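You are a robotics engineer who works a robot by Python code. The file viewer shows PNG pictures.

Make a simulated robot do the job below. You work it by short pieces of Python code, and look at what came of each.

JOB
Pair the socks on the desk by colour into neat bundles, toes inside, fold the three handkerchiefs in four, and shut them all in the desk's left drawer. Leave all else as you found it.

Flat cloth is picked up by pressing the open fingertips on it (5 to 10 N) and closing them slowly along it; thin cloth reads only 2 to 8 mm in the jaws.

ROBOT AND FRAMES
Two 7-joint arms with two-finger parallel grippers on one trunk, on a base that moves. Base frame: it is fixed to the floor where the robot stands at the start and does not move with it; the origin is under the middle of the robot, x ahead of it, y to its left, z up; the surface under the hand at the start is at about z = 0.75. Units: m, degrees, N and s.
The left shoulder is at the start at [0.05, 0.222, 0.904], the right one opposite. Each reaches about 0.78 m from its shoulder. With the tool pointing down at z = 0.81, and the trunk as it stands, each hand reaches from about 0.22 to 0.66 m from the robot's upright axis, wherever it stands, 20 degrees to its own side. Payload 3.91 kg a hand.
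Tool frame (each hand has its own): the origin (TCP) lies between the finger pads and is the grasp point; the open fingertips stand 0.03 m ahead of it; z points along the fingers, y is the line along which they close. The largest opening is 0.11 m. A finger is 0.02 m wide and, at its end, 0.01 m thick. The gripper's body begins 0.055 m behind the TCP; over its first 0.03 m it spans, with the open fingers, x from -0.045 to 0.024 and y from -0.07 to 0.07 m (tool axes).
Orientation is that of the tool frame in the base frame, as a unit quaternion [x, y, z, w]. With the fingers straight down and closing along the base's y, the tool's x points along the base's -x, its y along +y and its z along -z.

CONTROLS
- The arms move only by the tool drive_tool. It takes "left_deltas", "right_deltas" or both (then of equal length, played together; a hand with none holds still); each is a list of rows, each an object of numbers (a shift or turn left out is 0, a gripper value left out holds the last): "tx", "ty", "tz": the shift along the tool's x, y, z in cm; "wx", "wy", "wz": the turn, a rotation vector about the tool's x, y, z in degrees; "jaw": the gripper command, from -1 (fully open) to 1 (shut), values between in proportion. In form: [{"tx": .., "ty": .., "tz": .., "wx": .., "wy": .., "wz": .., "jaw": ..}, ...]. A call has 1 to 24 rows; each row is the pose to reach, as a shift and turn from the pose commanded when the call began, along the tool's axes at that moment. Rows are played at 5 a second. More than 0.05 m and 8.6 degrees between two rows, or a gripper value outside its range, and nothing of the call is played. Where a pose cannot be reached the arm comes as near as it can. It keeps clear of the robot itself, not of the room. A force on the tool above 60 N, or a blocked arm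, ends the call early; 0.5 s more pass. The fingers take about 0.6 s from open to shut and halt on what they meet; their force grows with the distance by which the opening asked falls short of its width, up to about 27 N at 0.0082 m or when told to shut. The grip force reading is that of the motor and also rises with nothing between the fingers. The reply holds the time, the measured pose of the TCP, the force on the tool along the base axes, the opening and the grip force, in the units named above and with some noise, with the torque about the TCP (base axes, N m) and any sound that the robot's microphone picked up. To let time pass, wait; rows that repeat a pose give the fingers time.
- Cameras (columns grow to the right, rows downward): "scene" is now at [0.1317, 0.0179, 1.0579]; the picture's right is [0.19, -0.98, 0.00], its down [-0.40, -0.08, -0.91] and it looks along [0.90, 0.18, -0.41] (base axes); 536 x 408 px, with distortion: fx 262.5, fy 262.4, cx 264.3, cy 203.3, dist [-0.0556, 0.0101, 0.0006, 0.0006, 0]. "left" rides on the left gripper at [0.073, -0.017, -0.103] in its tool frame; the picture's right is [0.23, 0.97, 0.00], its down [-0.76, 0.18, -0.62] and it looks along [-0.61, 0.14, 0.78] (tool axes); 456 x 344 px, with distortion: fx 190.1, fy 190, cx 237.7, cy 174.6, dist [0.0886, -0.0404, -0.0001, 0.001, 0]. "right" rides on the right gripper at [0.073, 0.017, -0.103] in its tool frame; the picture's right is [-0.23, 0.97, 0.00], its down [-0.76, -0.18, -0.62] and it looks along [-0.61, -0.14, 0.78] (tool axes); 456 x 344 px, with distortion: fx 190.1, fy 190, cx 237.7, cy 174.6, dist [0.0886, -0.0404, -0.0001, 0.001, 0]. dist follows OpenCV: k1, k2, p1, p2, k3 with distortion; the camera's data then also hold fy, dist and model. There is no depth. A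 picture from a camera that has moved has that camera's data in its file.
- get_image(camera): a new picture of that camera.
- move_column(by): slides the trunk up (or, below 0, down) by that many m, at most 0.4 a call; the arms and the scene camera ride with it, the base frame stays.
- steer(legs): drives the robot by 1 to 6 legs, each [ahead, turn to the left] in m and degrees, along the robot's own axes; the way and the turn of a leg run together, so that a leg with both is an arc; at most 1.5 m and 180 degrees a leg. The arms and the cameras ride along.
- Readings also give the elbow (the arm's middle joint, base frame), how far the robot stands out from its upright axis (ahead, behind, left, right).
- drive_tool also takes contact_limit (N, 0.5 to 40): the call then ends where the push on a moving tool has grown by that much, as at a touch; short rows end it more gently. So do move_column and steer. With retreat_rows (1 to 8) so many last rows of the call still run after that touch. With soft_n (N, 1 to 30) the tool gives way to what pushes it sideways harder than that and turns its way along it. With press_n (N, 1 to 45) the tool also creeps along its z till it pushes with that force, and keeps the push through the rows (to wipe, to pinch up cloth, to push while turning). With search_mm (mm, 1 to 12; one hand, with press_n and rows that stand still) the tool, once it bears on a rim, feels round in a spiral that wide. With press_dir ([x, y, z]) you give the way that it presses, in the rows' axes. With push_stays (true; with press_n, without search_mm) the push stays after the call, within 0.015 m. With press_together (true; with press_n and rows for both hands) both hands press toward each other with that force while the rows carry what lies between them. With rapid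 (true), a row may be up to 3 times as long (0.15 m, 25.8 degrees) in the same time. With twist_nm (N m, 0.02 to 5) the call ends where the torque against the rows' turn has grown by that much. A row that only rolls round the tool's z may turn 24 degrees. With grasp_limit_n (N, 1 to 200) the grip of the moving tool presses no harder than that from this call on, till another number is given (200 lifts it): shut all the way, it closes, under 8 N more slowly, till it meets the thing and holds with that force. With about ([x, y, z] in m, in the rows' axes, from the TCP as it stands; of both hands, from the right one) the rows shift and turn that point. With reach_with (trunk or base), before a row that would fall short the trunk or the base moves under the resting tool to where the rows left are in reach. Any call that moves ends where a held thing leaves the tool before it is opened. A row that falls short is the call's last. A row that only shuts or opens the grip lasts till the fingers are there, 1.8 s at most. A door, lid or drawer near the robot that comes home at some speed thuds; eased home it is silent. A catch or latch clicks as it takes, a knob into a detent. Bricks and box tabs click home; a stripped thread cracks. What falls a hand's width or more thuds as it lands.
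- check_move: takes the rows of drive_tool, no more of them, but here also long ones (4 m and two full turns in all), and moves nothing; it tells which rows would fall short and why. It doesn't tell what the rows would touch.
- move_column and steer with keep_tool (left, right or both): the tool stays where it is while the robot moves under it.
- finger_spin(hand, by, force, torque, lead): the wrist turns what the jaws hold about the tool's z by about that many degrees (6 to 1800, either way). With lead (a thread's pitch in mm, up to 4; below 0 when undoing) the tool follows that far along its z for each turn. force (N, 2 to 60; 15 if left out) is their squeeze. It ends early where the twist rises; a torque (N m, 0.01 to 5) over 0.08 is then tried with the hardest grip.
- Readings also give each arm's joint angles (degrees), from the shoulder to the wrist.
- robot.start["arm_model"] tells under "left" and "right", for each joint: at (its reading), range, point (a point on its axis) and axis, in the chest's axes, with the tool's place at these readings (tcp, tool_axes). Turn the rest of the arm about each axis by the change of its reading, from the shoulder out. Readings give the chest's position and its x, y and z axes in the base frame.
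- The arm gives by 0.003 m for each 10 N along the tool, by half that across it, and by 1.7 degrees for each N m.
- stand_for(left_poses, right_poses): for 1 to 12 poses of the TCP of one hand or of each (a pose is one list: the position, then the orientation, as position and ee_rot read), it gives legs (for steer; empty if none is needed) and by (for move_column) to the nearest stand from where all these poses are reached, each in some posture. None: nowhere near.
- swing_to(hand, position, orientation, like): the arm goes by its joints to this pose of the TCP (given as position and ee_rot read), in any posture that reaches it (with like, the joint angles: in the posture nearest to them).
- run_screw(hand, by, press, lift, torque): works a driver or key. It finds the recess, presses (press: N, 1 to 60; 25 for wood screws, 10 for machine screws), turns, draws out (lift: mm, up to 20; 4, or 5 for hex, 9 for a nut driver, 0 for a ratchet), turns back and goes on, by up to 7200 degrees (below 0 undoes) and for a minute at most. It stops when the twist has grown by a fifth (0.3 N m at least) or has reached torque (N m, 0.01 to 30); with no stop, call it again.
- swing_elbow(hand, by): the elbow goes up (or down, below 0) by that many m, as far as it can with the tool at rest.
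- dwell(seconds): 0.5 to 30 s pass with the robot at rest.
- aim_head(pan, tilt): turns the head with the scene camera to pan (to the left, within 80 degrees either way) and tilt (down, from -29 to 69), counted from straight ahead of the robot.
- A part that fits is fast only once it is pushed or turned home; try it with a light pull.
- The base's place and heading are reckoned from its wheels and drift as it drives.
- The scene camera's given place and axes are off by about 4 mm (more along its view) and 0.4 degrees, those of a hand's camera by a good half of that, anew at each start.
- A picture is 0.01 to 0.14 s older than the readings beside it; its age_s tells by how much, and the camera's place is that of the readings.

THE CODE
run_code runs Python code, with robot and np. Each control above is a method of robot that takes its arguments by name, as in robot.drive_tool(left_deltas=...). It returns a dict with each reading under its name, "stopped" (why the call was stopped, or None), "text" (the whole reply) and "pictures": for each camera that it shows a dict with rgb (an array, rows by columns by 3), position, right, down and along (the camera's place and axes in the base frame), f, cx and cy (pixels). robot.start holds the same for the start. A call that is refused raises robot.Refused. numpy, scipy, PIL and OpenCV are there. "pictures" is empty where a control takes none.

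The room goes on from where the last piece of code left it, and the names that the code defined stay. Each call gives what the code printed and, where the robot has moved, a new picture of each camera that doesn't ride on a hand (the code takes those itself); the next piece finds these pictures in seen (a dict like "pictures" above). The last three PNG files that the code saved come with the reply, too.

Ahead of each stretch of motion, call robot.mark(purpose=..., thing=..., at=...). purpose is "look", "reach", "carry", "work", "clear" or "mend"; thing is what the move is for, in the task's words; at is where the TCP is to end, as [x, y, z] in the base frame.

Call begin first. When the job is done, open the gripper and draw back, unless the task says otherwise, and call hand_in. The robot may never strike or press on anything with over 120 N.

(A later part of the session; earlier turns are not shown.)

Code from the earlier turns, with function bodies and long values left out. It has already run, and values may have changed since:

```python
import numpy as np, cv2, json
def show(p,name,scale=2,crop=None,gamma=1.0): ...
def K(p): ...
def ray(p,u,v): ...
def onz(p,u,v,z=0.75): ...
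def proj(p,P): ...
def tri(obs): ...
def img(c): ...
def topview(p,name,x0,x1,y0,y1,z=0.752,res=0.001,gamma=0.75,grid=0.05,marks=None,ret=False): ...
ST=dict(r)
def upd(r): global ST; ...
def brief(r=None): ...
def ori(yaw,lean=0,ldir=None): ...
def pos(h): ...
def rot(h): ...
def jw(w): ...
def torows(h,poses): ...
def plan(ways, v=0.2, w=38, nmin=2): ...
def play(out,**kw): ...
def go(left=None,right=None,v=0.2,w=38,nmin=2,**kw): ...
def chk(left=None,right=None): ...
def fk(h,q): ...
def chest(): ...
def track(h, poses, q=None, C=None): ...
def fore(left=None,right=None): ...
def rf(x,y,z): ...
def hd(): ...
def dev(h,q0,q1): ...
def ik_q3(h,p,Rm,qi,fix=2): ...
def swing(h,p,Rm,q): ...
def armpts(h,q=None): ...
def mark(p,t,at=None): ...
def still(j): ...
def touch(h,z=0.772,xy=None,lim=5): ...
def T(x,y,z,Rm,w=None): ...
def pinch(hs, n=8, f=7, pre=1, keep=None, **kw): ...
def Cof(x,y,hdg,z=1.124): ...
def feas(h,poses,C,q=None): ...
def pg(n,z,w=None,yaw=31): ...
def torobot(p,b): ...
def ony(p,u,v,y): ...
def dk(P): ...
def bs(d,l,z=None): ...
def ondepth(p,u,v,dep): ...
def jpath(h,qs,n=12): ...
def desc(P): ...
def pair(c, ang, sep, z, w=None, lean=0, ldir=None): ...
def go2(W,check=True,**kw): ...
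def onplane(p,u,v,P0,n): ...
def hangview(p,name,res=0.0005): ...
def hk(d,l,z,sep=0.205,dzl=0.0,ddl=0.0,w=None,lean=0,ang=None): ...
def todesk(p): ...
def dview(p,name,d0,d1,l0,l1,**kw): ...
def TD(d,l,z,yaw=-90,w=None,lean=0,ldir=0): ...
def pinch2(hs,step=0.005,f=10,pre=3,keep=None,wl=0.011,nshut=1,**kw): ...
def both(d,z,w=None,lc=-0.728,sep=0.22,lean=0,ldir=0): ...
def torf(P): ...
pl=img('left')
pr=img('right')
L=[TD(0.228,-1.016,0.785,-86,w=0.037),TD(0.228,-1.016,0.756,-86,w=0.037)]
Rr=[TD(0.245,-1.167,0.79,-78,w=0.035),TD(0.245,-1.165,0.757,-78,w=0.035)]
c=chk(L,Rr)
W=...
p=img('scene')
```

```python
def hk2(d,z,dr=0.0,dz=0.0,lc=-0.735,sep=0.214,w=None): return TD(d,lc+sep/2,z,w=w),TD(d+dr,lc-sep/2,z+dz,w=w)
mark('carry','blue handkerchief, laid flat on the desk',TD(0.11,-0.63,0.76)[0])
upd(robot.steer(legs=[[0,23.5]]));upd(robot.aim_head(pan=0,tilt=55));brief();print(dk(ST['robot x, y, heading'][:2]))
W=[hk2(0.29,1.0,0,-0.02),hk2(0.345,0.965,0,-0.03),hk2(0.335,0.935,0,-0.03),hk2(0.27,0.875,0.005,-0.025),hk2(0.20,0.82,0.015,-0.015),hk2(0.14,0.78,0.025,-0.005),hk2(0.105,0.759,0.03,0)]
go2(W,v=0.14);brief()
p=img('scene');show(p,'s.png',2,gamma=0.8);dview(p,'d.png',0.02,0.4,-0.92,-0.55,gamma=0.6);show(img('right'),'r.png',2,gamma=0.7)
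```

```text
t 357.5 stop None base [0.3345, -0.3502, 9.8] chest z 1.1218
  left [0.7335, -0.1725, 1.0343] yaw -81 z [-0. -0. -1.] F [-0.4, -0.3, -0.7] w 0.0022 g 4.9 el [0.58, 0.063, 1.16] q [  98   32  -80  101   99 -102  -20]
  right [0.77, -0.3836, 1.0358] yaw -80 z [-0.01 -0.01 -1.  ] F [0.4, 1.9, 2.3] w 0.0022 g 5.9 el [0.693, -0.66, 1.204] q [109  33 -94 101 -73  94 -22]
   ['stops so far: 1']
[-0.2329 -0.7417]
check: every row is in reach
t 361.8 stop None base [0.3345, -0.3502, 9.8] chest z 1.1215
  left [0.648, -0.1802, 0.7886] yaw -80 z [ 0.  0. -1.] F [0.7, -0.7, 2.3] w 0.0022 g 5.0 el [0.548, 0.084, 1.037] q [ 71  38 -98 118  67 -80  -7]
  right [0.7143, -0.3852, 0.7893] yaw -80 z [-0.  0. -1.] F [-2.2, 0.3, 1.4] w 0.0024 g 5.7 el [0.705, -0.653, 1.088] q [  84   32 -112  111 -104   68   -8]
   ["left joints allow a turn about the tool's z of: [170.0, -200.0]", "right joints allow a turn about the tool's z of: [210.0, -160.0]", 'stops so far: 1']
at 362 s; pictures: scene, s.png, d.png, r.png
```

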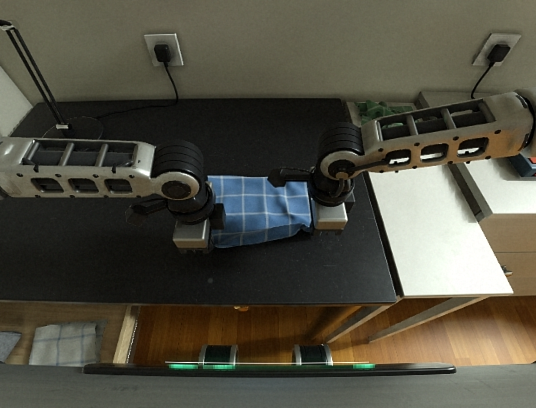

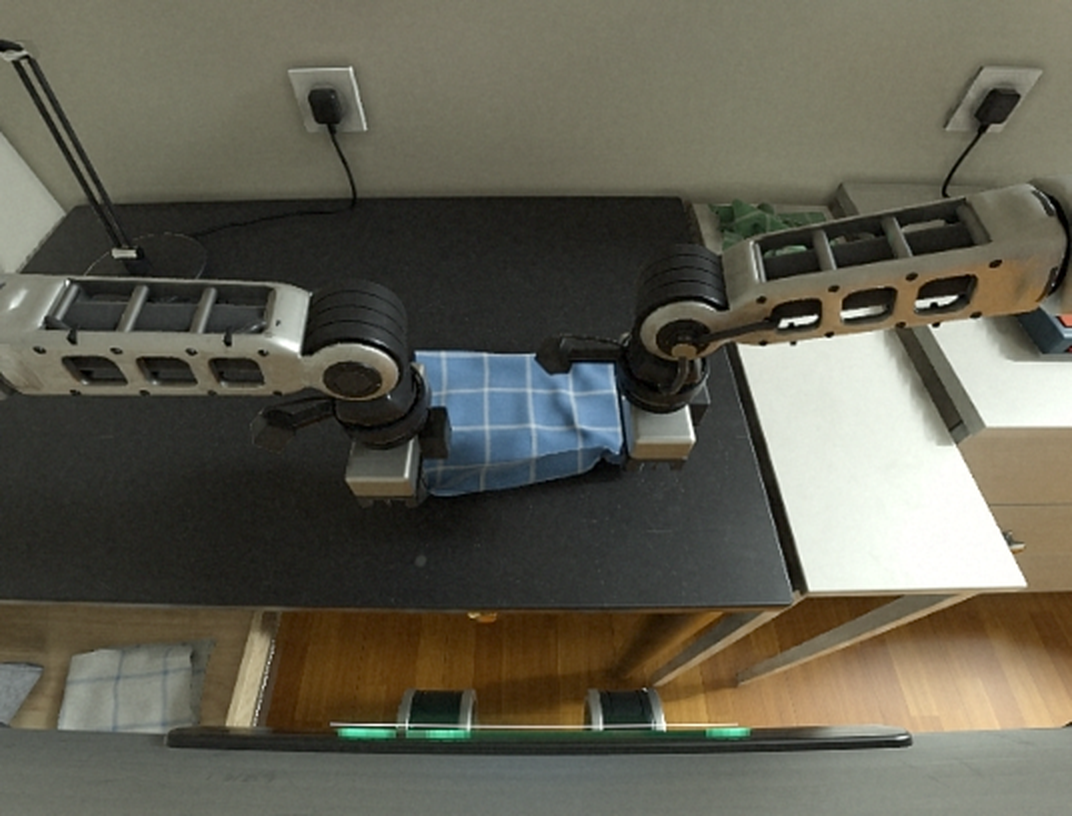

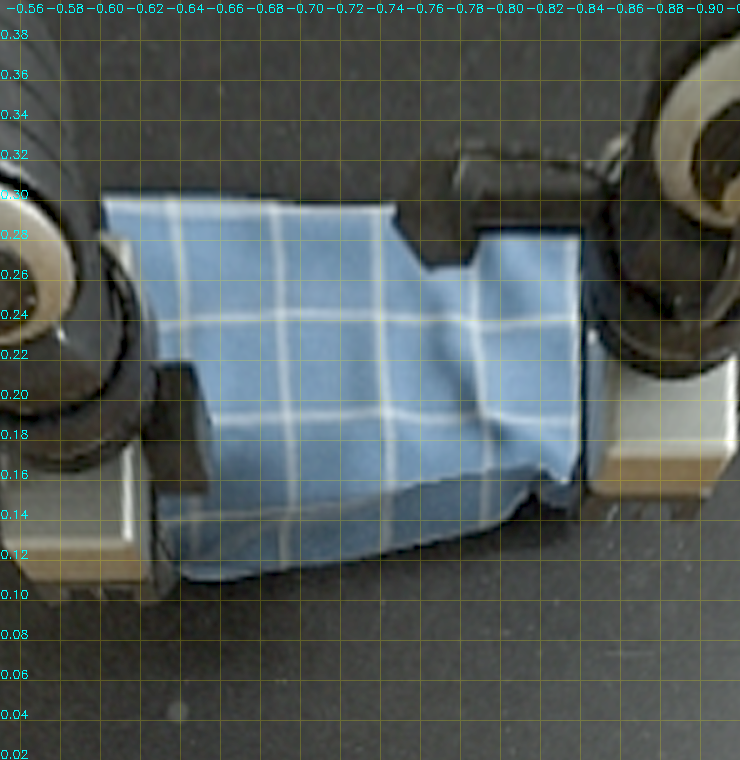

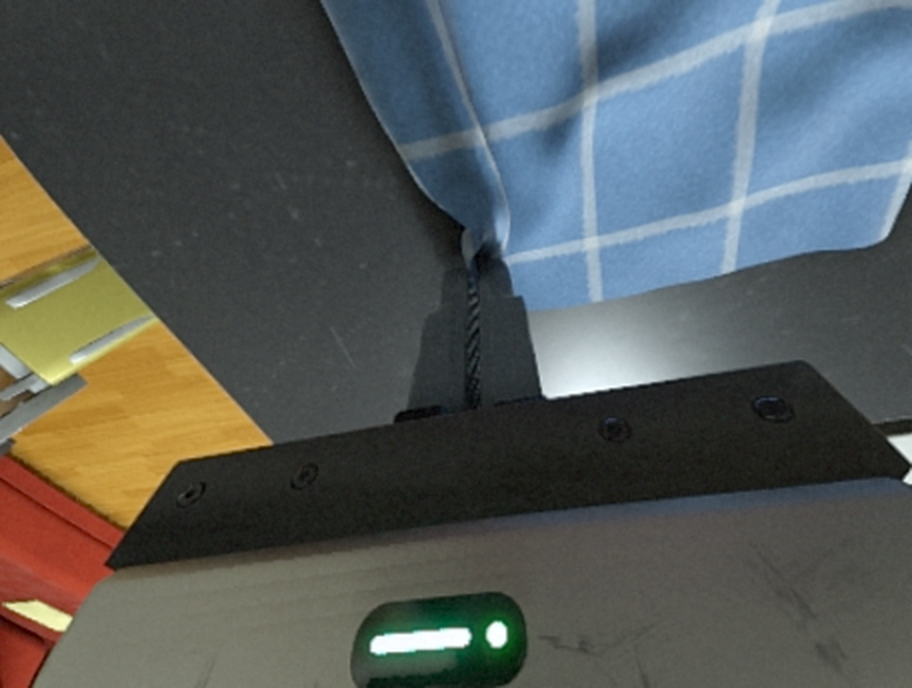

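```python
mark('clear','blue handkerchief corners',hk2(0.15,0.81)[0][0])
go2([hk2(0.102,0.758,0.03,0,w=0.028)],check=False,nmin=3)
W=[hk2(0.065,0.758,0.025,0,w=0.028),(TD(0.062,-0.62,0.79,w=0.032),TD(0.087,-0.85,0.79,w=0.032)),(TD(0.17,-0.605,0.82,w=0.037),TD(0.17,-0.875,0.82,w=0.037))]
go2(W,v=0.13);brief()
p=img('scene');pl=img('left');pr=img('right');dview(p,'d.png',0.02,0.4,-0.92,-0.55,gamma=0.6);dview(pl,'dl.png',0.02,0.4,-0.92,-0.55,gamma=0.6);dview(pr,'dr.png',0.02,0.4,-0.92,-0.55,gamma=0.6)
```

```text
check: every row is in reach
t 365.0 stop None base [0.3345, -0.3502, 9.8] chest z 1.1214
  left [0.7088, -0.1462, 0.85] yaw -80 z [-0.01 -0.   -1.  ] F [-1.1, -1.3, 0.6] w 0.0367 g 0.1 el [0.551, 0.093, 1.073] q [ 78  40 -92 109  79 -84 -20]
  right [0.7546, -0.4127, 0.8502] yaw -80 z [ 0.  0. -1.] F [-2.9, -0.2, 0.6] w 0.0367 g 0.1 el [0.695, -0.683, 1.123] q [  92   38 -108  110  -94   74  -18]
   ["left joints allow a turn about the tool's z of: [150.0, -190.0]", "right joints allow a turn about the tool's z of: [190.0, -150.0]", 'stops so far: 1']
at 365 s; pictures: scene, d.png, dl.png, dr.png
```

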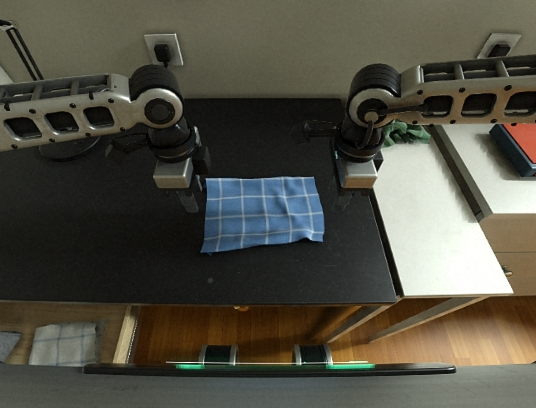

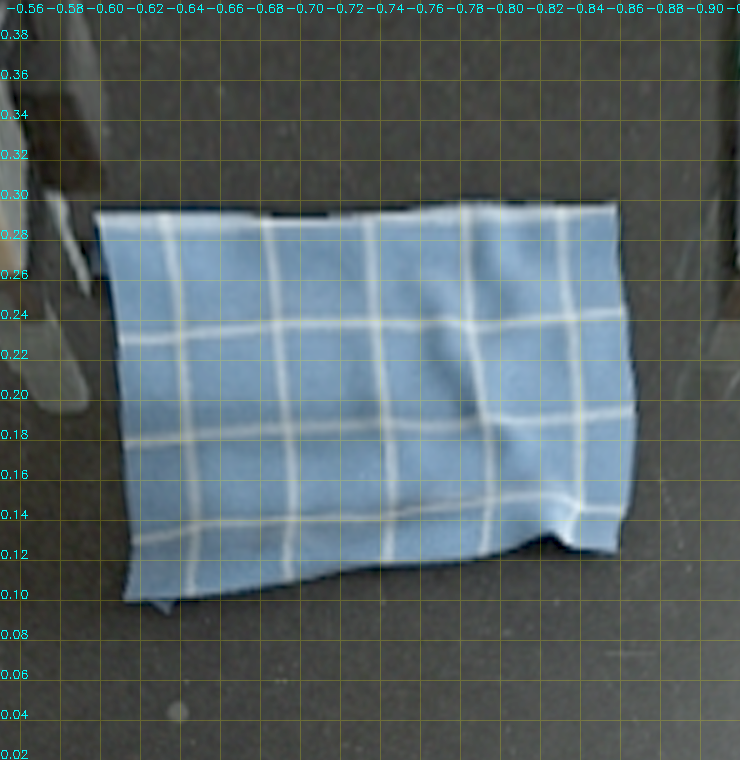

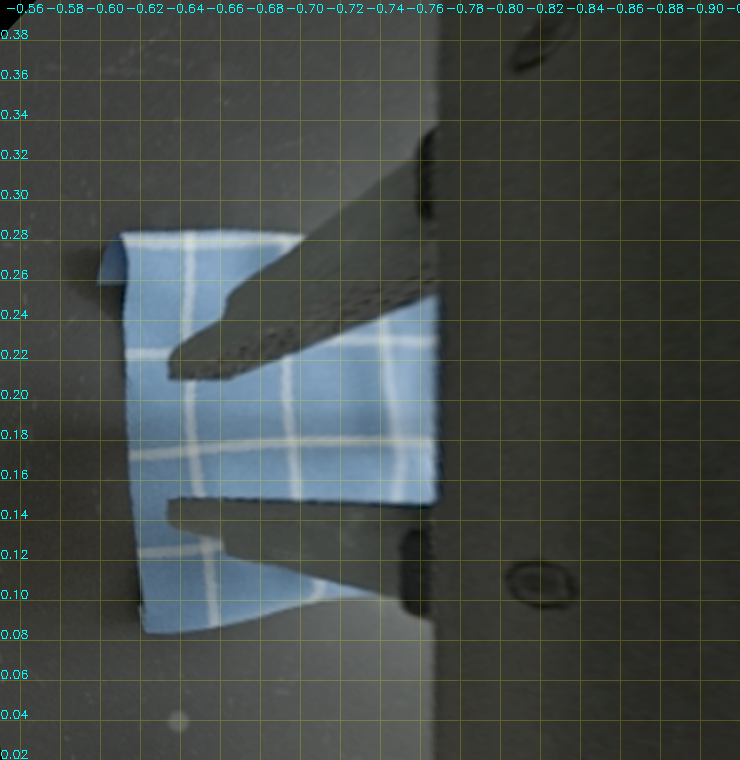

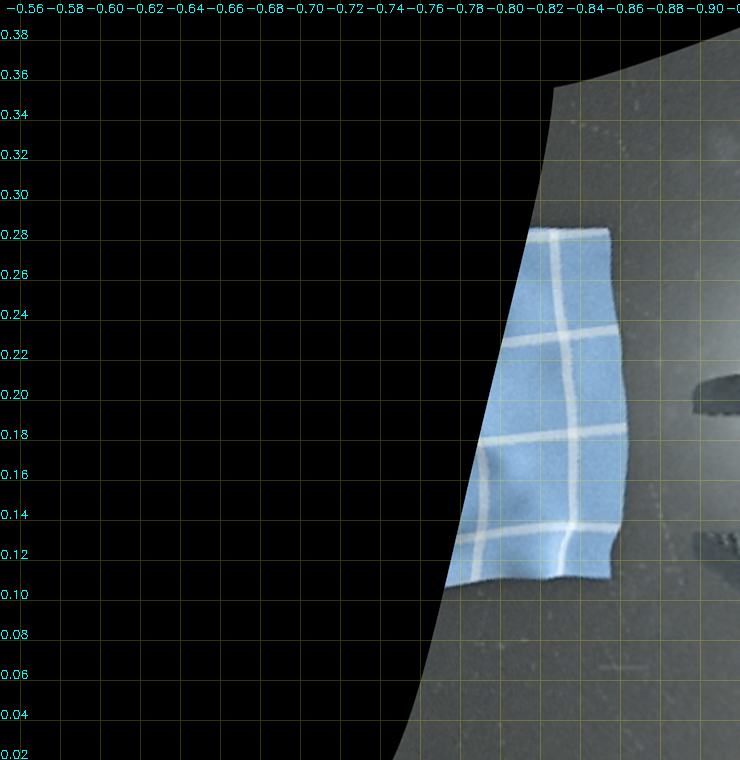

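```python
W=[(TD(0.174,-0.624,0.78,-87,w=0.037),TD(0.185,-0.853,0.78,-87,w=0.037)),(TD(0.174,-0.626,0.755,-87,w=0.037),TD(0.185,-0.851,0.755,-87,w=0.037))]
mark('reach','blue handkerchief, both ends of its middle line',W[-1][0][0])
go2(W,v=0.1)
mark('work','pinch up the blue handkerchief',W[-1][0][0])
pinch2(['left','right'],nshut=2);brief()
show(img('left'),'l.png',2,gamma=0.7);show(img('right'),'r.png',2,gamma=0.7)
```

```text
check: every row is in reach
t 374.4 stop None base [0.3345, -0.3502, 9.8] chest z 1.1215
  left [0.7151, -0.1669, 0.7813] yaw -77 z [ 0. -0. -1.] F [-0.7, -1.1, 9.8] w 0.0022 g 6.7 el [0.563, 0.069, 1.04] q [ 72  34 -96 102  71 -77 -16]
  right [0.764, -0.3854, 0.7807] yaw -77 z [-0.    0.01 -1.  ] F [-1.1, 1.0, 9.8] w 0.0019 g 27.4 el [0.707, -0.646, 1.083] q [  83   30 -110   99 -100   67  -21]
   ["left joints allow a turn about the tool's z of: [160.0, -220.0]", "right joints allow a turn about the tool's z of: [200.0, -150.0]", 'stops so far: 1']
at 374 s; pictures: scene, l.png, r.png
```

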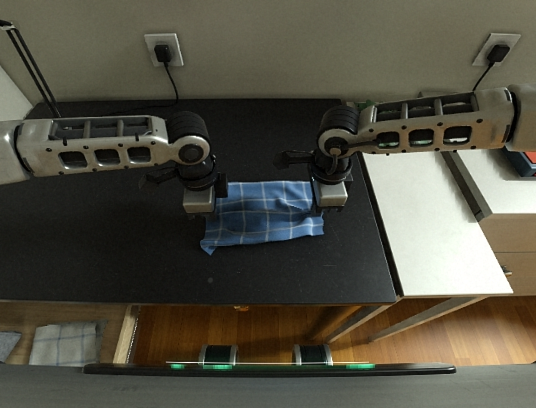

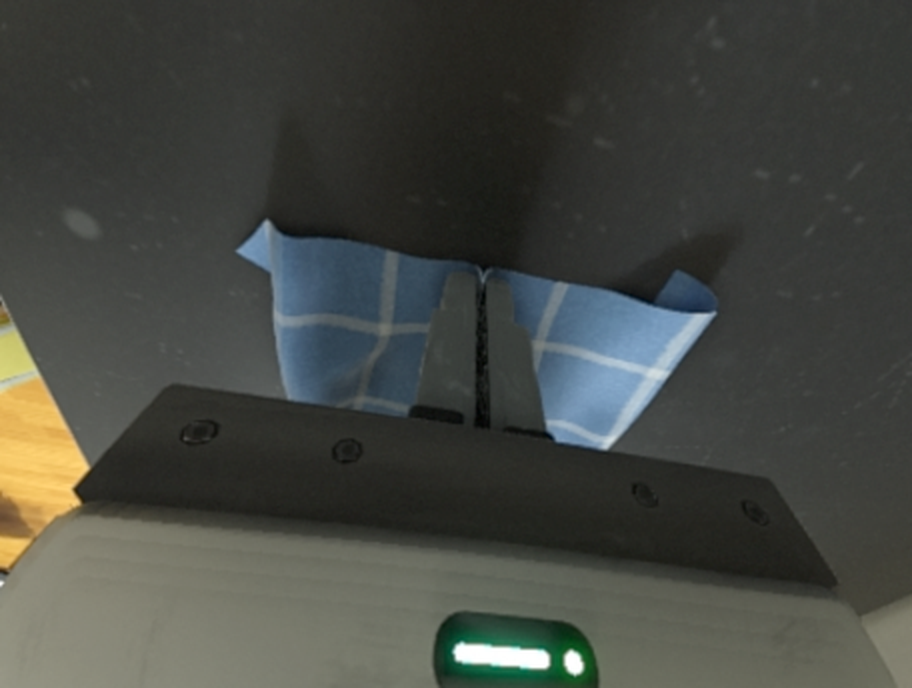

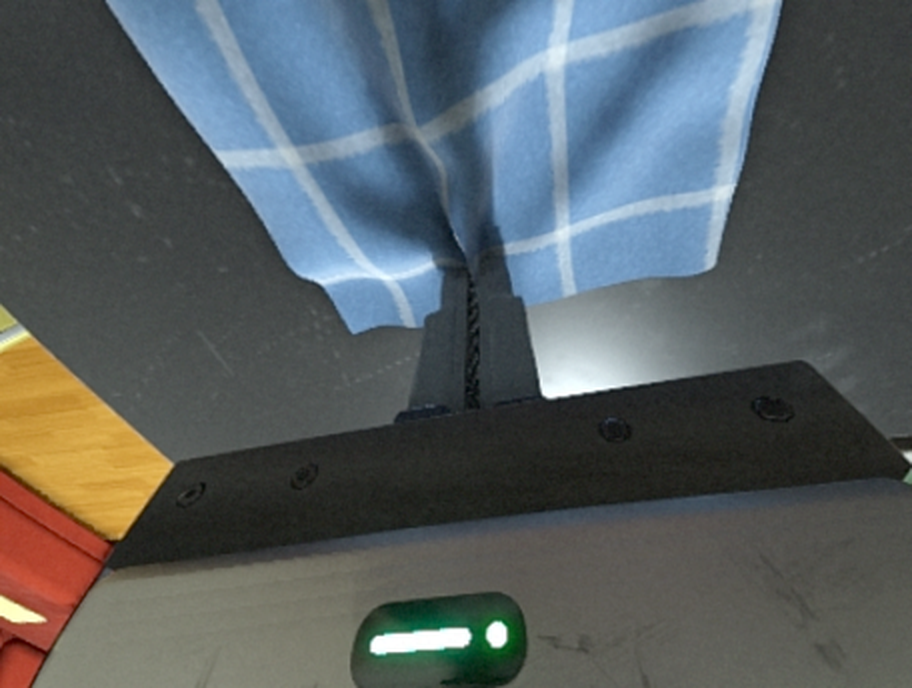

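```python
W=[(TD(0.19,-0.625,0.82,-88),TD(0.197,-0.85,0.82,-88)),both(0.25,0.895,lc=-0.735,sep=0.224)]
mark('work','fold the blue handkerchief in half',W[-1][0][0])
go2(W,v=0.12);brief()
p=img('scene');show(p,'s.png',4,crop=(160,70,380,220),gamma=0.6);hangview(p,'h.png');show(img('right'),'r.png',2,gamma=0.7)
```

```text
check: every row is in reach
t 376.5 stop None base [0.3345, -0.3502, 9.8] chest z 1.1213
  left [0.7904, -0.1508, 0.9205] yaw -80 z [-0.  0. -1.] F [-2.2, -0.1, -0.9] w 0.0022 g 6.2 el [0.589, 0.055, 1.107] q [ 87  30 -87  90  87 -91 -30]
  right [0.8286, -0.3703, 0.9211] yaw -80 z [ 0.   -0.01 -1.  ] F [-2.0, -0.1, -0.4] w 0.0019 g 27.5 el [0.713, -0.631, 1.146] q [  96   28 -100   89  -85   83  -30]
   ["left joints allow a turn about the tool's z of: [140.0, -200.0]", "right joints allow a turn about the tool's z of: [200.0, -140.0]", 'stops so far: 1']
at 377 s; pictures: scene, s.png, h.png, r.png
```

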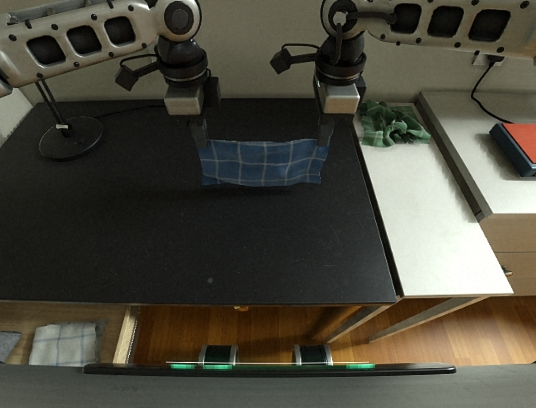

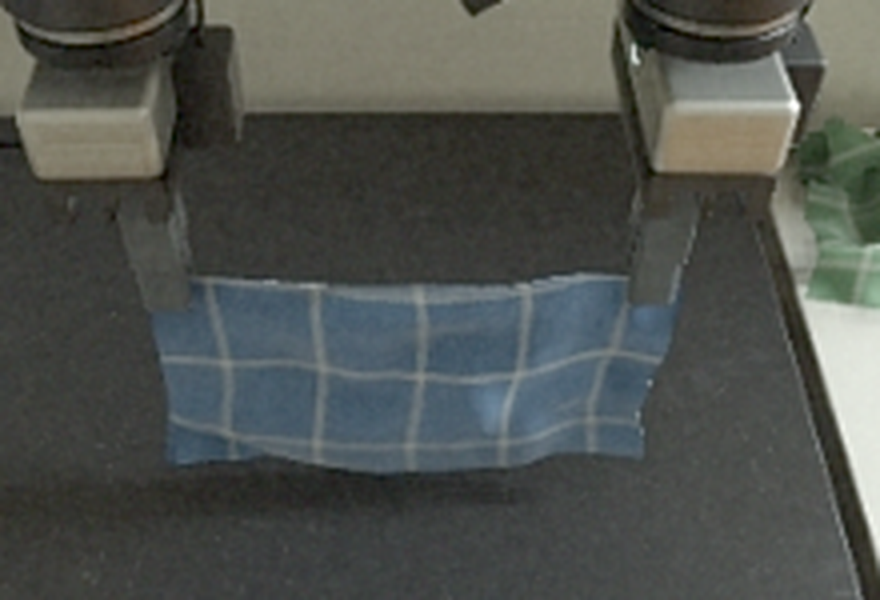

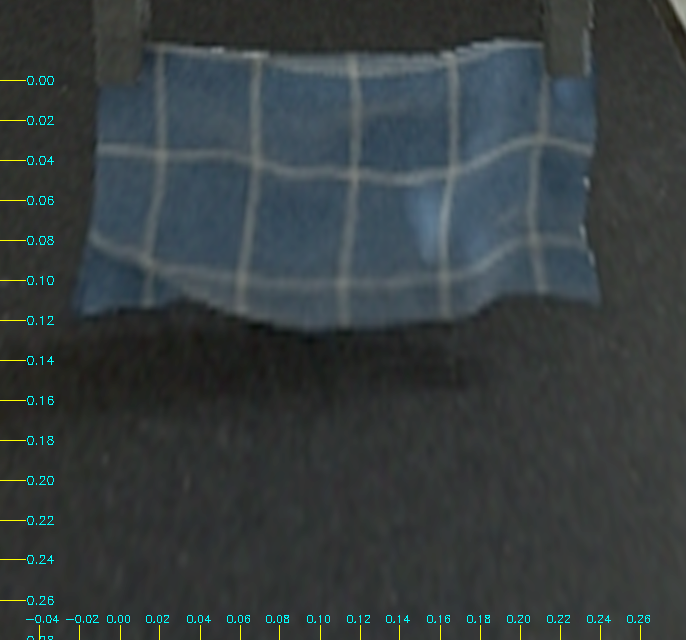

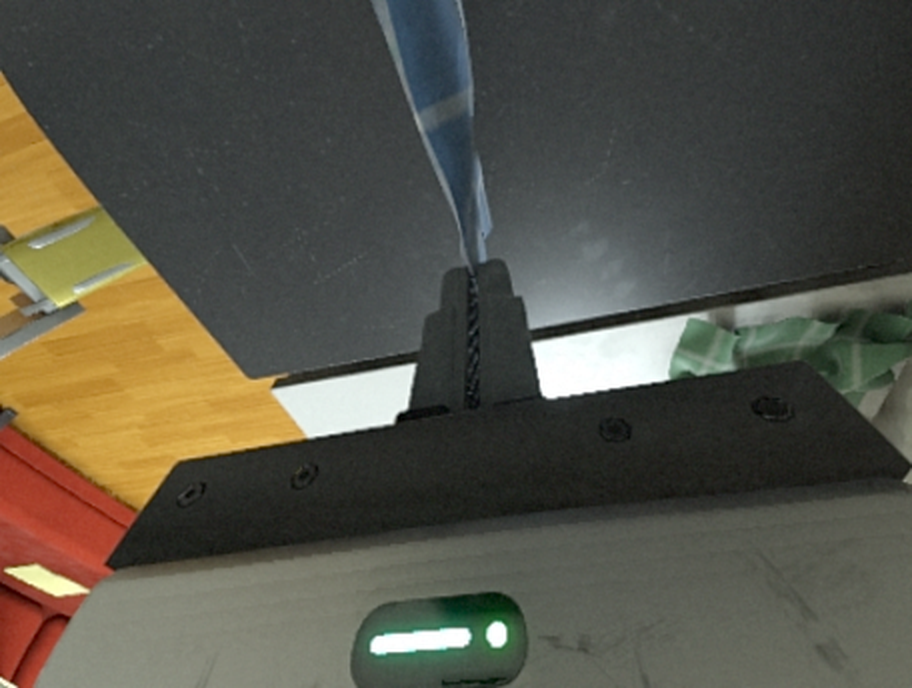

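```python
kw=dict(lc=-0.735,sep=0.224)
W=[both(0.243,0.872,**kw),both(0.226,0.85,**kw),both(0.196,0.82,**kw),both(0.162,0.786,**kw),both(0.13,0.758,**kw)]
mark('work','fold the blue handkerchief in half',W[-1][0][0])
go2(W,v=0.1)
p0=img('scene');dview(p0,'d0.png',0.04,0.3,-0.92,-0.55,gamma=0.6)
mark('clear','blue handkerchief',TD(0.12,-0.6,0.84)[0])
go2([both(0.128,0.758,w=0.026,**kw)],check=False,nmin=3)
W=[both(0.092,0.758,w=0.026,**kw),(TD(0.088,-0.622,0.79,-88,w=0.03),TD(0.088,-0.85,0.79,-90,w=0.03)),(TD(0.12,-0.60,0.845,-55,w=0.04),TD(0.15,-0.95,0.86,-90,w=0.036))]
go2(W,v=0.15);brief()
p=img('scene');pl=img('left');dview(p,'d.png',0.04,0.3,-0.92,-0.55,gamma=0.6);dview(pl,'dl.png',0.04,0.3,-0.92,-0.55,gamma=0.6)
```

```text
check: every row is in reach
check: every row is in reach
t 382.7 stop None base [0.3345, -0.3502, 9.8] chest z 1.1228
  left [0.6576, -0.1502, 0.8755] yaw -45 z [-0. -0. -1.] F [-1.3, -1.8, -0.1] w 0.0389 g 0.0 el [0.531, 0.11, 1.072] q [ 77  45 -87 123  79 -89  22]
  right [0.7473, -0.4896, 0.8907] yaw -80 z [ 0. -0. -1.] F [-0.5, 0.3, 2.0] w 0.037 g 0.0 el [0.649, -0.754, 1.14] q [  97   54 -107  119  -92   78  -26]
   ["left joints allow a turn about the tool's z of: [190.0, -150.0]", "right joints allow a turn about the tool's z of: [190.0, -140.0]", 'stops so far: 1']
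at 383 s; pictures: scene, d0.png, d.png, dl.png
```

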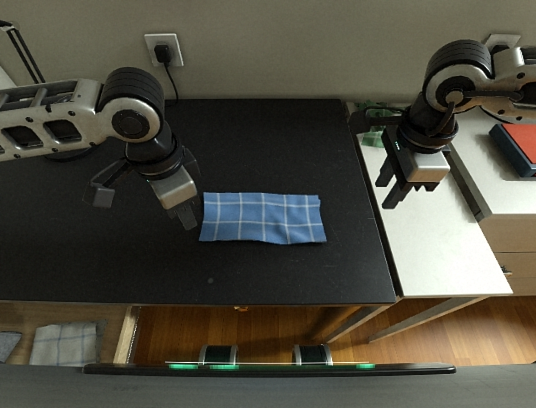

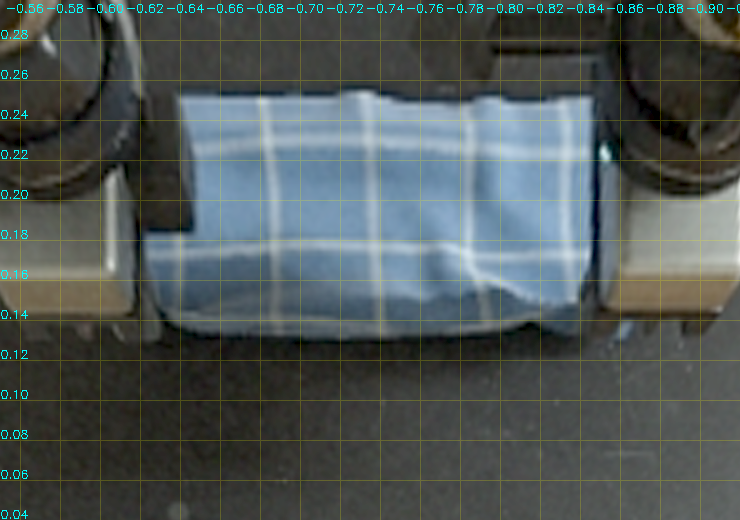

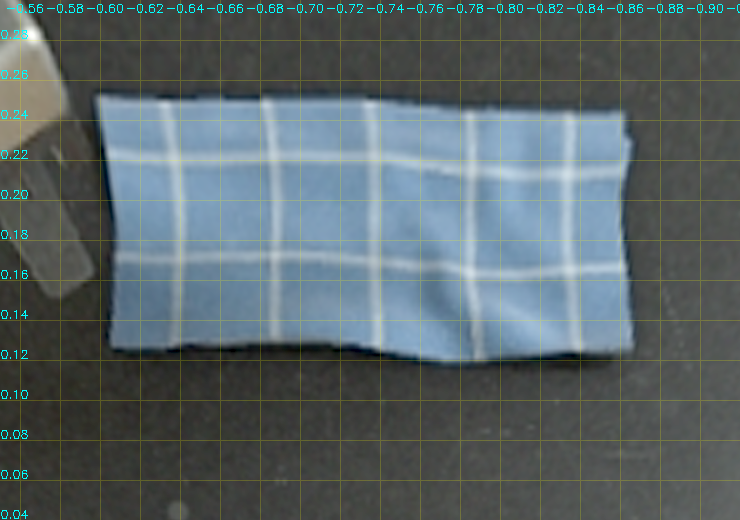

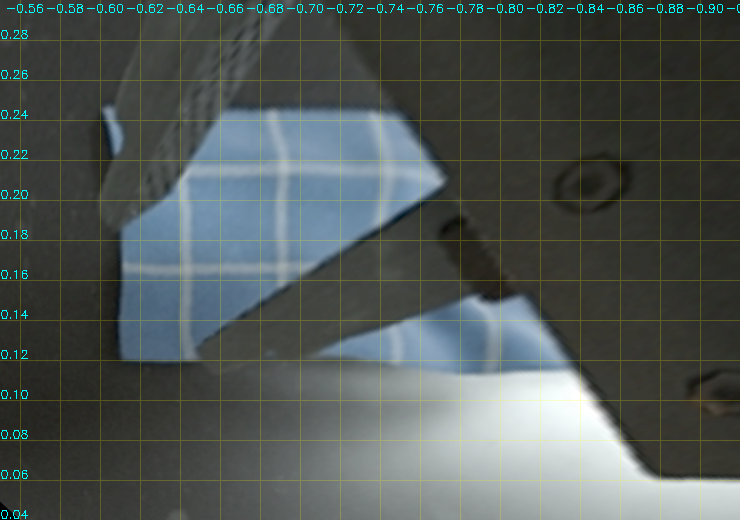

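```python
tgt=TD(0.18,-0.739,0.756,0,w=0.04)
mark('reach','blue handkerchief, middle of the folded strip',tgt[0])
go([TD(0.172,-0.715,0.812,-8,w=0.04),TD(0.18,-0.739,0.775,0,w=0.04),tgt])
mark('work','fold the blue handkerchief in four',TD(0.18,-0.739,0.89,0)[0])
pinch2('left',nshut=2);brief()
show(img('left'),'l0.png',1.5,gamma=0.7)
if ST['left_grip_width']>0.0015:
    go([TD(0.18,-0.739,0.89,0)],v=0.1);brief()
show(img('left'),'l.png',1.5,gamma=0.7); show(img('scene'),'s.png',4,crop=(170,80,370,260),gamma=0.6)
```

```text
t 388.1 stop None base [0.3345, -0.3502, 9.8] chest z 1.122
  left [0.7413, -0.277, 0.7816] yaw 10 z [ 0.  0. -1.] F [0.4, -0.4, 9.8] w 0.0029 g 27.1 el [0.608, -0.024, 1.011] q [ 68  14 -91  88  68 -84  76]
  right [0.7465, -0.4894, 0.8906] yaw -80 z [ 0. -0. -1.] F [-0.4, -0.2, 2.6] w 0.037 g 0.0 el [0.649, -0.754, 1.14] q [  97   54 -107  119  -92   78  -26]
   ["left joints allow a turn about the tool's z of: [250.0, -130.0]", 'stops so far: 1']
t 390.1 stop None base [0.3345, -0.3502, 9.8] chest z 1.1214
  left [0.7402, -0.2762, 0.9167] yaw 10 z [ 0.  0. -1.] F [0.0, -0.6, -0.6] w 0.0029 g 26.6 el [0.623, -0.015, 1.073] q [ 80  15 -81  96  81 -97  80]
  right [0.747, -0.4893, 0.8905] yaw -80 z [ 0. -0. -1.] F [-0.3, -0.6, 2.2] w 0.037 g 0.0 el [0.649, -0.754, 1.139] q [  97   54 -107  119  -92   78  -26]
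   ["left joints allow a turn about the tool's z of: [250.0, -90.0]", 'stops so far: 1']
at 390 s; pictures: scene, l0.png, l.png, s.png
```

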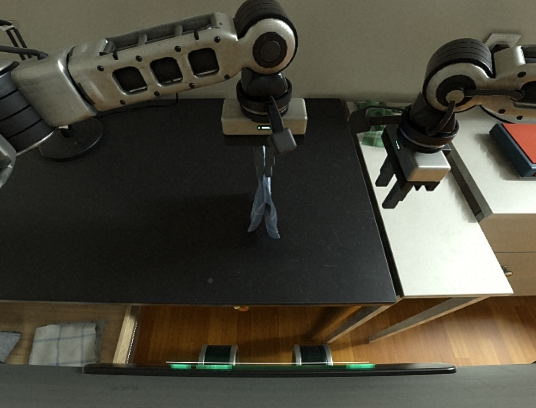

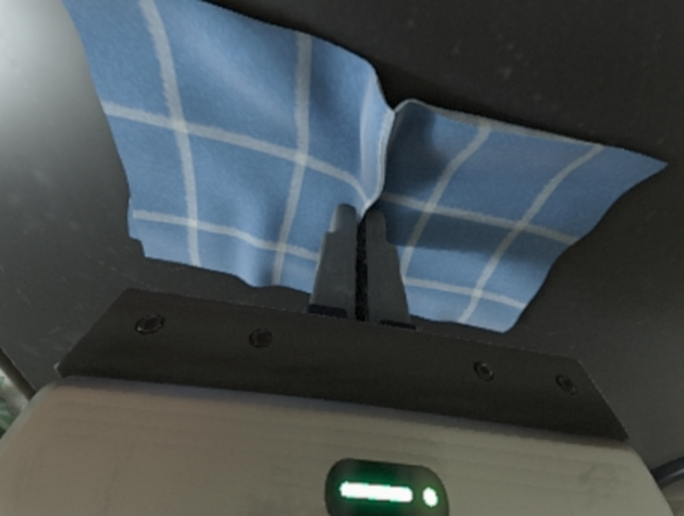

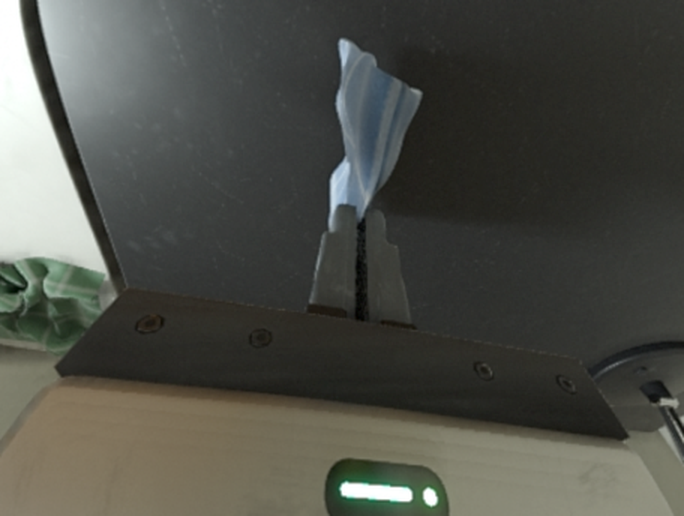

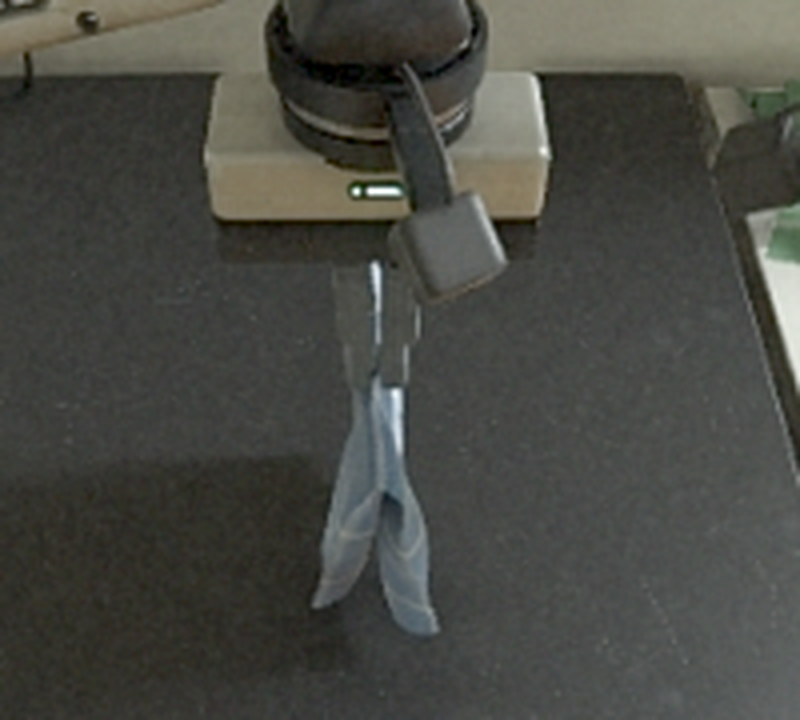

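```python
d0=-0.228
WB=[TD(-0.06,-0.44,0.885,20),TD(-0.19,-0.43,0.82,4),TD(d0,-0.43,0.785,0),TD(d0,-0.412,0.76,0),TD(d0,-0.375,0.724,0),TD(d0,-0.335,0.69,0),TD(d0,-0.295,0.662,0)]
for hdg,z in ((55,1.12),(62,1.12),(55,1.17)):
    print(hdg,z);feas('left',WB,Cof(0.3345,-0.3502,hdg,z),q=ST['left_joint angles'])
print(robot.stand_for(left_poses=[[*map(float,w[0]),*map(float,w[1].as_quat())] for w in WB]))
```

```text
55 1.12
  left [ 0.453 -0.023  0.915] [ 77  35 -80 123  83 -98  62] el [0.2  0.11 1.07] e 0.000
  left [ 0.323 -0.036  0.85 ] [ 75  61 -97 144  69 -84  44] el [0.07 0.09 1.08] e 0.001
  left [ 0.286 -0.042  0.815] [  81   67 -116  144   59  -75   39] el [0.04 0.08 1.09] e 0.018
  left [ 0.283 -0.025  0.79 ] [  81   67 -120  141   56  -70   36] el [0.04 0.08 1.09] e 0.000
  left [0.276 0.012 0.754] [  83   67 -127  131   56  -61   29] el [0.04 0.08 1.09] e 0.000
  left [0.269 0.051 0.72 ] [  83   65 -130  120   59  -53   22] el [0.05 0.08 1.09] e 0.000
  left [0.262 0.091 0.692] [  82   62 -132  109   65  -47   14] el [0.06 0.09 1.09] e 0.000
62 1.12
  left [ 0.453 -0.023  0.915] [ 80  26 -83 117  83 -97  57] el [0.19 0.09 1.07] e 0.000
  left [ 0.323 -0.036  0.85 ] [ 79  51 -99 139  72 -84  41] el [0.06 0.08 1.08] e 0.000
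  left [ 0.286 -0.042  0.815] [  82   57 -114  141   63  -75   36] el [0.03 0.06 1.09] e 0.000
  left [ 0.283 -0.025  0.79 ] [  82   57 -118  136   61  -70   33] el [0.03 0.06 1.09] e 0.000
  left [0.276 0.012 0.754] [  84   57 -124  127   61  -62   26] el [0.03 0.07 1.09] e 0.000
  left [0.269 0.051 0.72 ] [  83   55 -128  116   64  -54   19] el [0.04 0.07 1.09] e 0.000
  left [0.262 0.091 0.692] [  83   52 -131  105   70  -47   11] el [0.06 0.07 1.08] e 0.000
55 1.17
  left [ 0.453 -0.023  0.915] [ 74  35 -87 122  76 -92  61] el [0.2  0.11 1.1 ] e 0.000
  left [ 0.323 -0.036  0.85 ] [  74   58 -109  139   60  -76   45] el [0.08 0.09 1.12] e 0.000
  left [ 0.286 -0.042  0.815] [  73   63 -118  140   49  -70   41] el [0.05 0.08 1.12] e 0.000
  left [ 0.283 -0.025  0.79 ] [  72   63 -121  134   49  -65   37] el [0.05 0.08 1.11] e 0.000
  left [0.276 0.012 0.754] [  73   62 -124  124   50  -56   31] el [0.05 0.08 1.11] e 0.000
  left [0.269 0.051 0.72 ] [  72   60 -126  112   55  -49   24] el [0.06 0.08 1.11] e 0.000
  left [0.262 0.091 0.692] [  71   57 -127  101   62  -42   15] el [0.08 0.09 1.1 ] e 0.000
{'stopped': None, 'text': 'legs: [[0.0, 45.0], [-0.1061, 0.0], [0.0, -45.0]]\nby: 0.1', 'legs': [[0.0, 45.0], [-0.1061, 0.0], [0.0, -45.0]], 'by': 0.1, 'pictures': {}}
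at 391 s; pictures: scene
```

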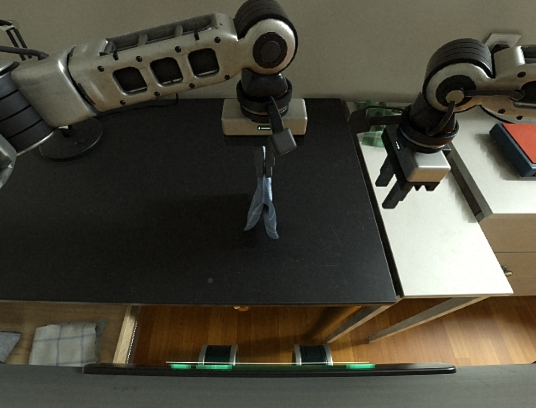

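```python
mark('carry','blue handkerchief to the left drawer',WB[-1][0])
upd(robot.steer(legs=[[0,52]]))
upd(robot.aim_head(pan=20,tilt=62))
brief()
c=chk(WB); fore(WB)
p=img('scene');show(p,'s.png',2,gamma=0.8); show(img('left'),'l.png',2,gamma=0.8)
dview(p,'d.png',-0.36,0.1,-0.6,-0.05,z=0.652)
```

```text
t 395.5 stop None base [0.3406, -0.3491, 62.2] chest z 1.1214
  left [0.5267, 0.0149, 0.9161] yaw 62 z [-0.  0. -1.] F [0.7, -0.9, 0.8] w 0.0029 g 26.4 el [0.248, 0.082, 1.073] q [ 80  15 -81  96  81 -97  80]
  right [0.6994, -0.1105, 0.8904] yaw -28 z [ 0. -0. -1.] F [-0.1, -0.5, 1.9] w 0.037 g 0.0 el [0.849, -0.35, 1.139] q [  97   54 -107  119  -92   78  -26]
   ['stops so far: 1']
check: every row is in reach
left [0.523 0.01  0.916] [ 80  15 -81  98  81 -97  78] el [0.25 0.08 1.07] e 0.000
left [ 0.474 -0.018  0.915] [ 79  23 -82 112  82 -97  63] el [0.21 0.09 1.07] e 0.000
left [ 0.34  -0.034  0.862] [ 71  48 -88 137  73 -91  42] el [0.07 0.08 1.05] e 0.000
left [ 0.28  -0.012  0.776] [ 62  61 -97 133  57 -77  24] el [0.01 0.04 1.04] e 0.000
left [0.262 0.091 0.692] [ 59  58 -99 105  62 -61   3] el [0.02 0.04 1.03] e 0.000
at 396 s; pictures: scene, s.png, l.png, d.png
```

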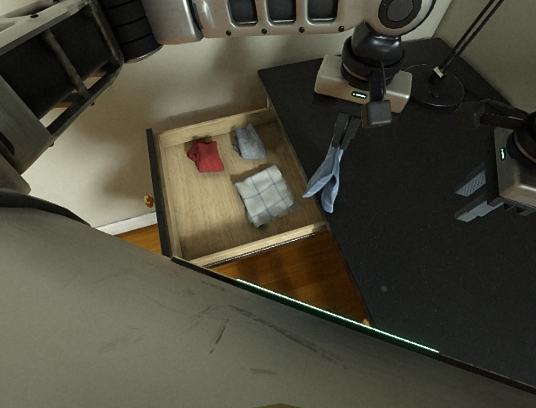

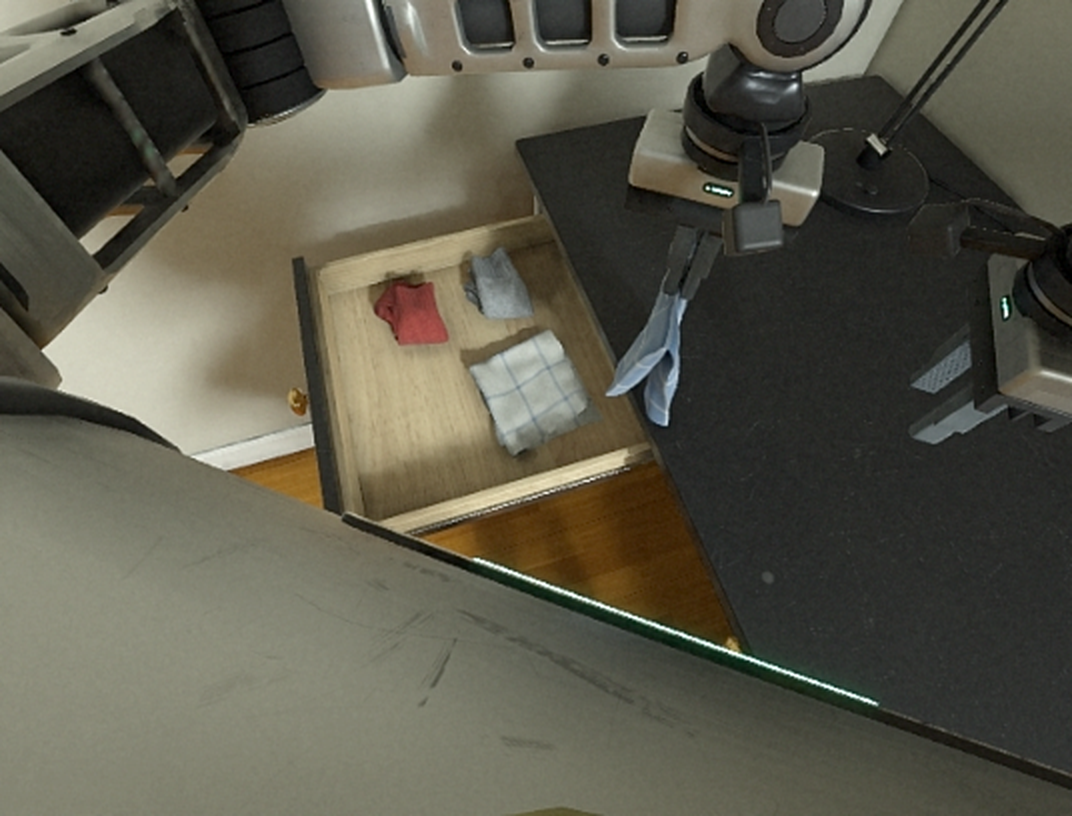

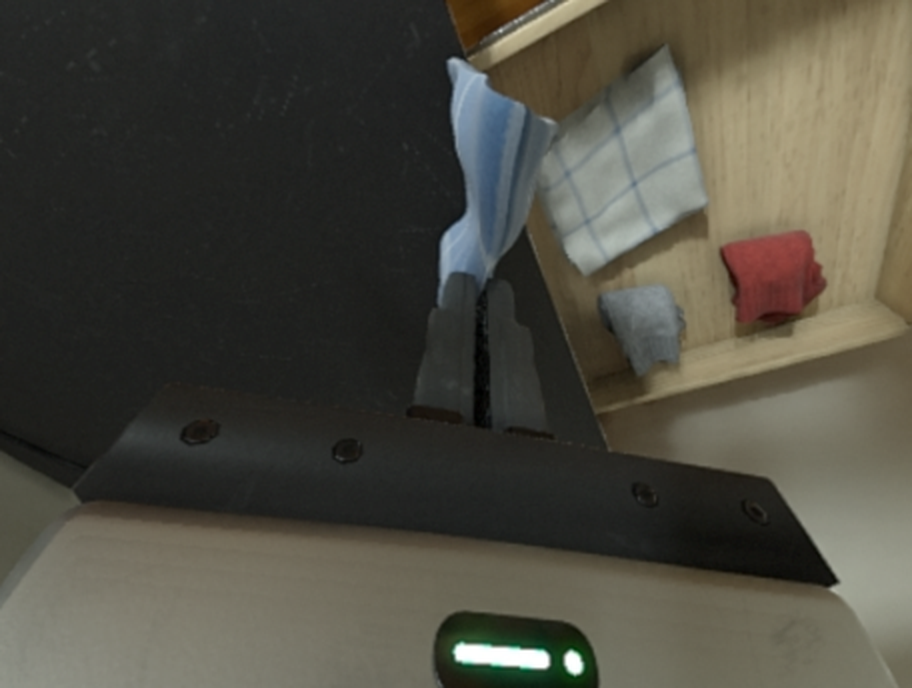

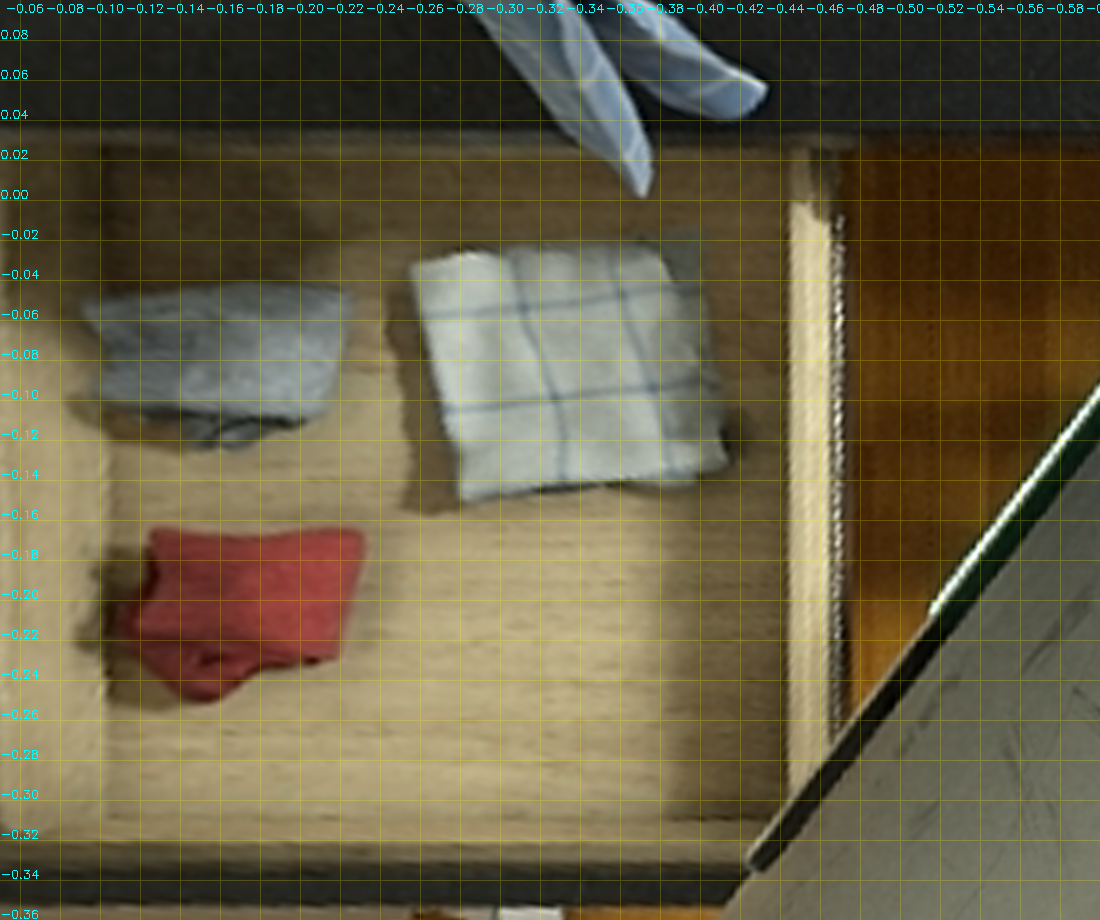

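```python
pl=img('left');p=img('scene')
tip=pos('left')+[0,0,-0.03];Rl=rot('left')
for a,b in [((608,395),(556,124)),((668,424),(453,60)),((668,352),(500,100))]:
    X=tri([(p,a[0]/2,a[1]/2),(pl,b[0]/2,b[1]/2)])
    X0=X[0] if isinstance(X,tuple) else X
    print(X, np.round(Rl.inv().apply(X0-tip),3))
show(p,'s.png',7,crop=(285,100,385,225),gamma=0.7);show(pl,'l.png',5,crop=(190,15,300,200),gamma=0.8);show(img('right'),'r.png',2,gamma=0.7)
```

```text
(array([ 0.4753, -0.0098,  0.7721]), [array([-0.2, -0.2]), array([-0.4, -0.3])]) [0.046 0.034 0.114]
(array([ 0.5228, -0.051 ,  0.7782]), [array([-0.7, -0.3]), array([-1.3, -0.7])]) [ 0.06  -0.027  0.108]
(array([ 0.5036, -0.0398,  0.8836]), [array([1.2, 0.7]), array([3.2, 2. ])]) [ 0.059 -0.005  0.002]
at 397 s; pictures: s.png, l.png, r.png
```

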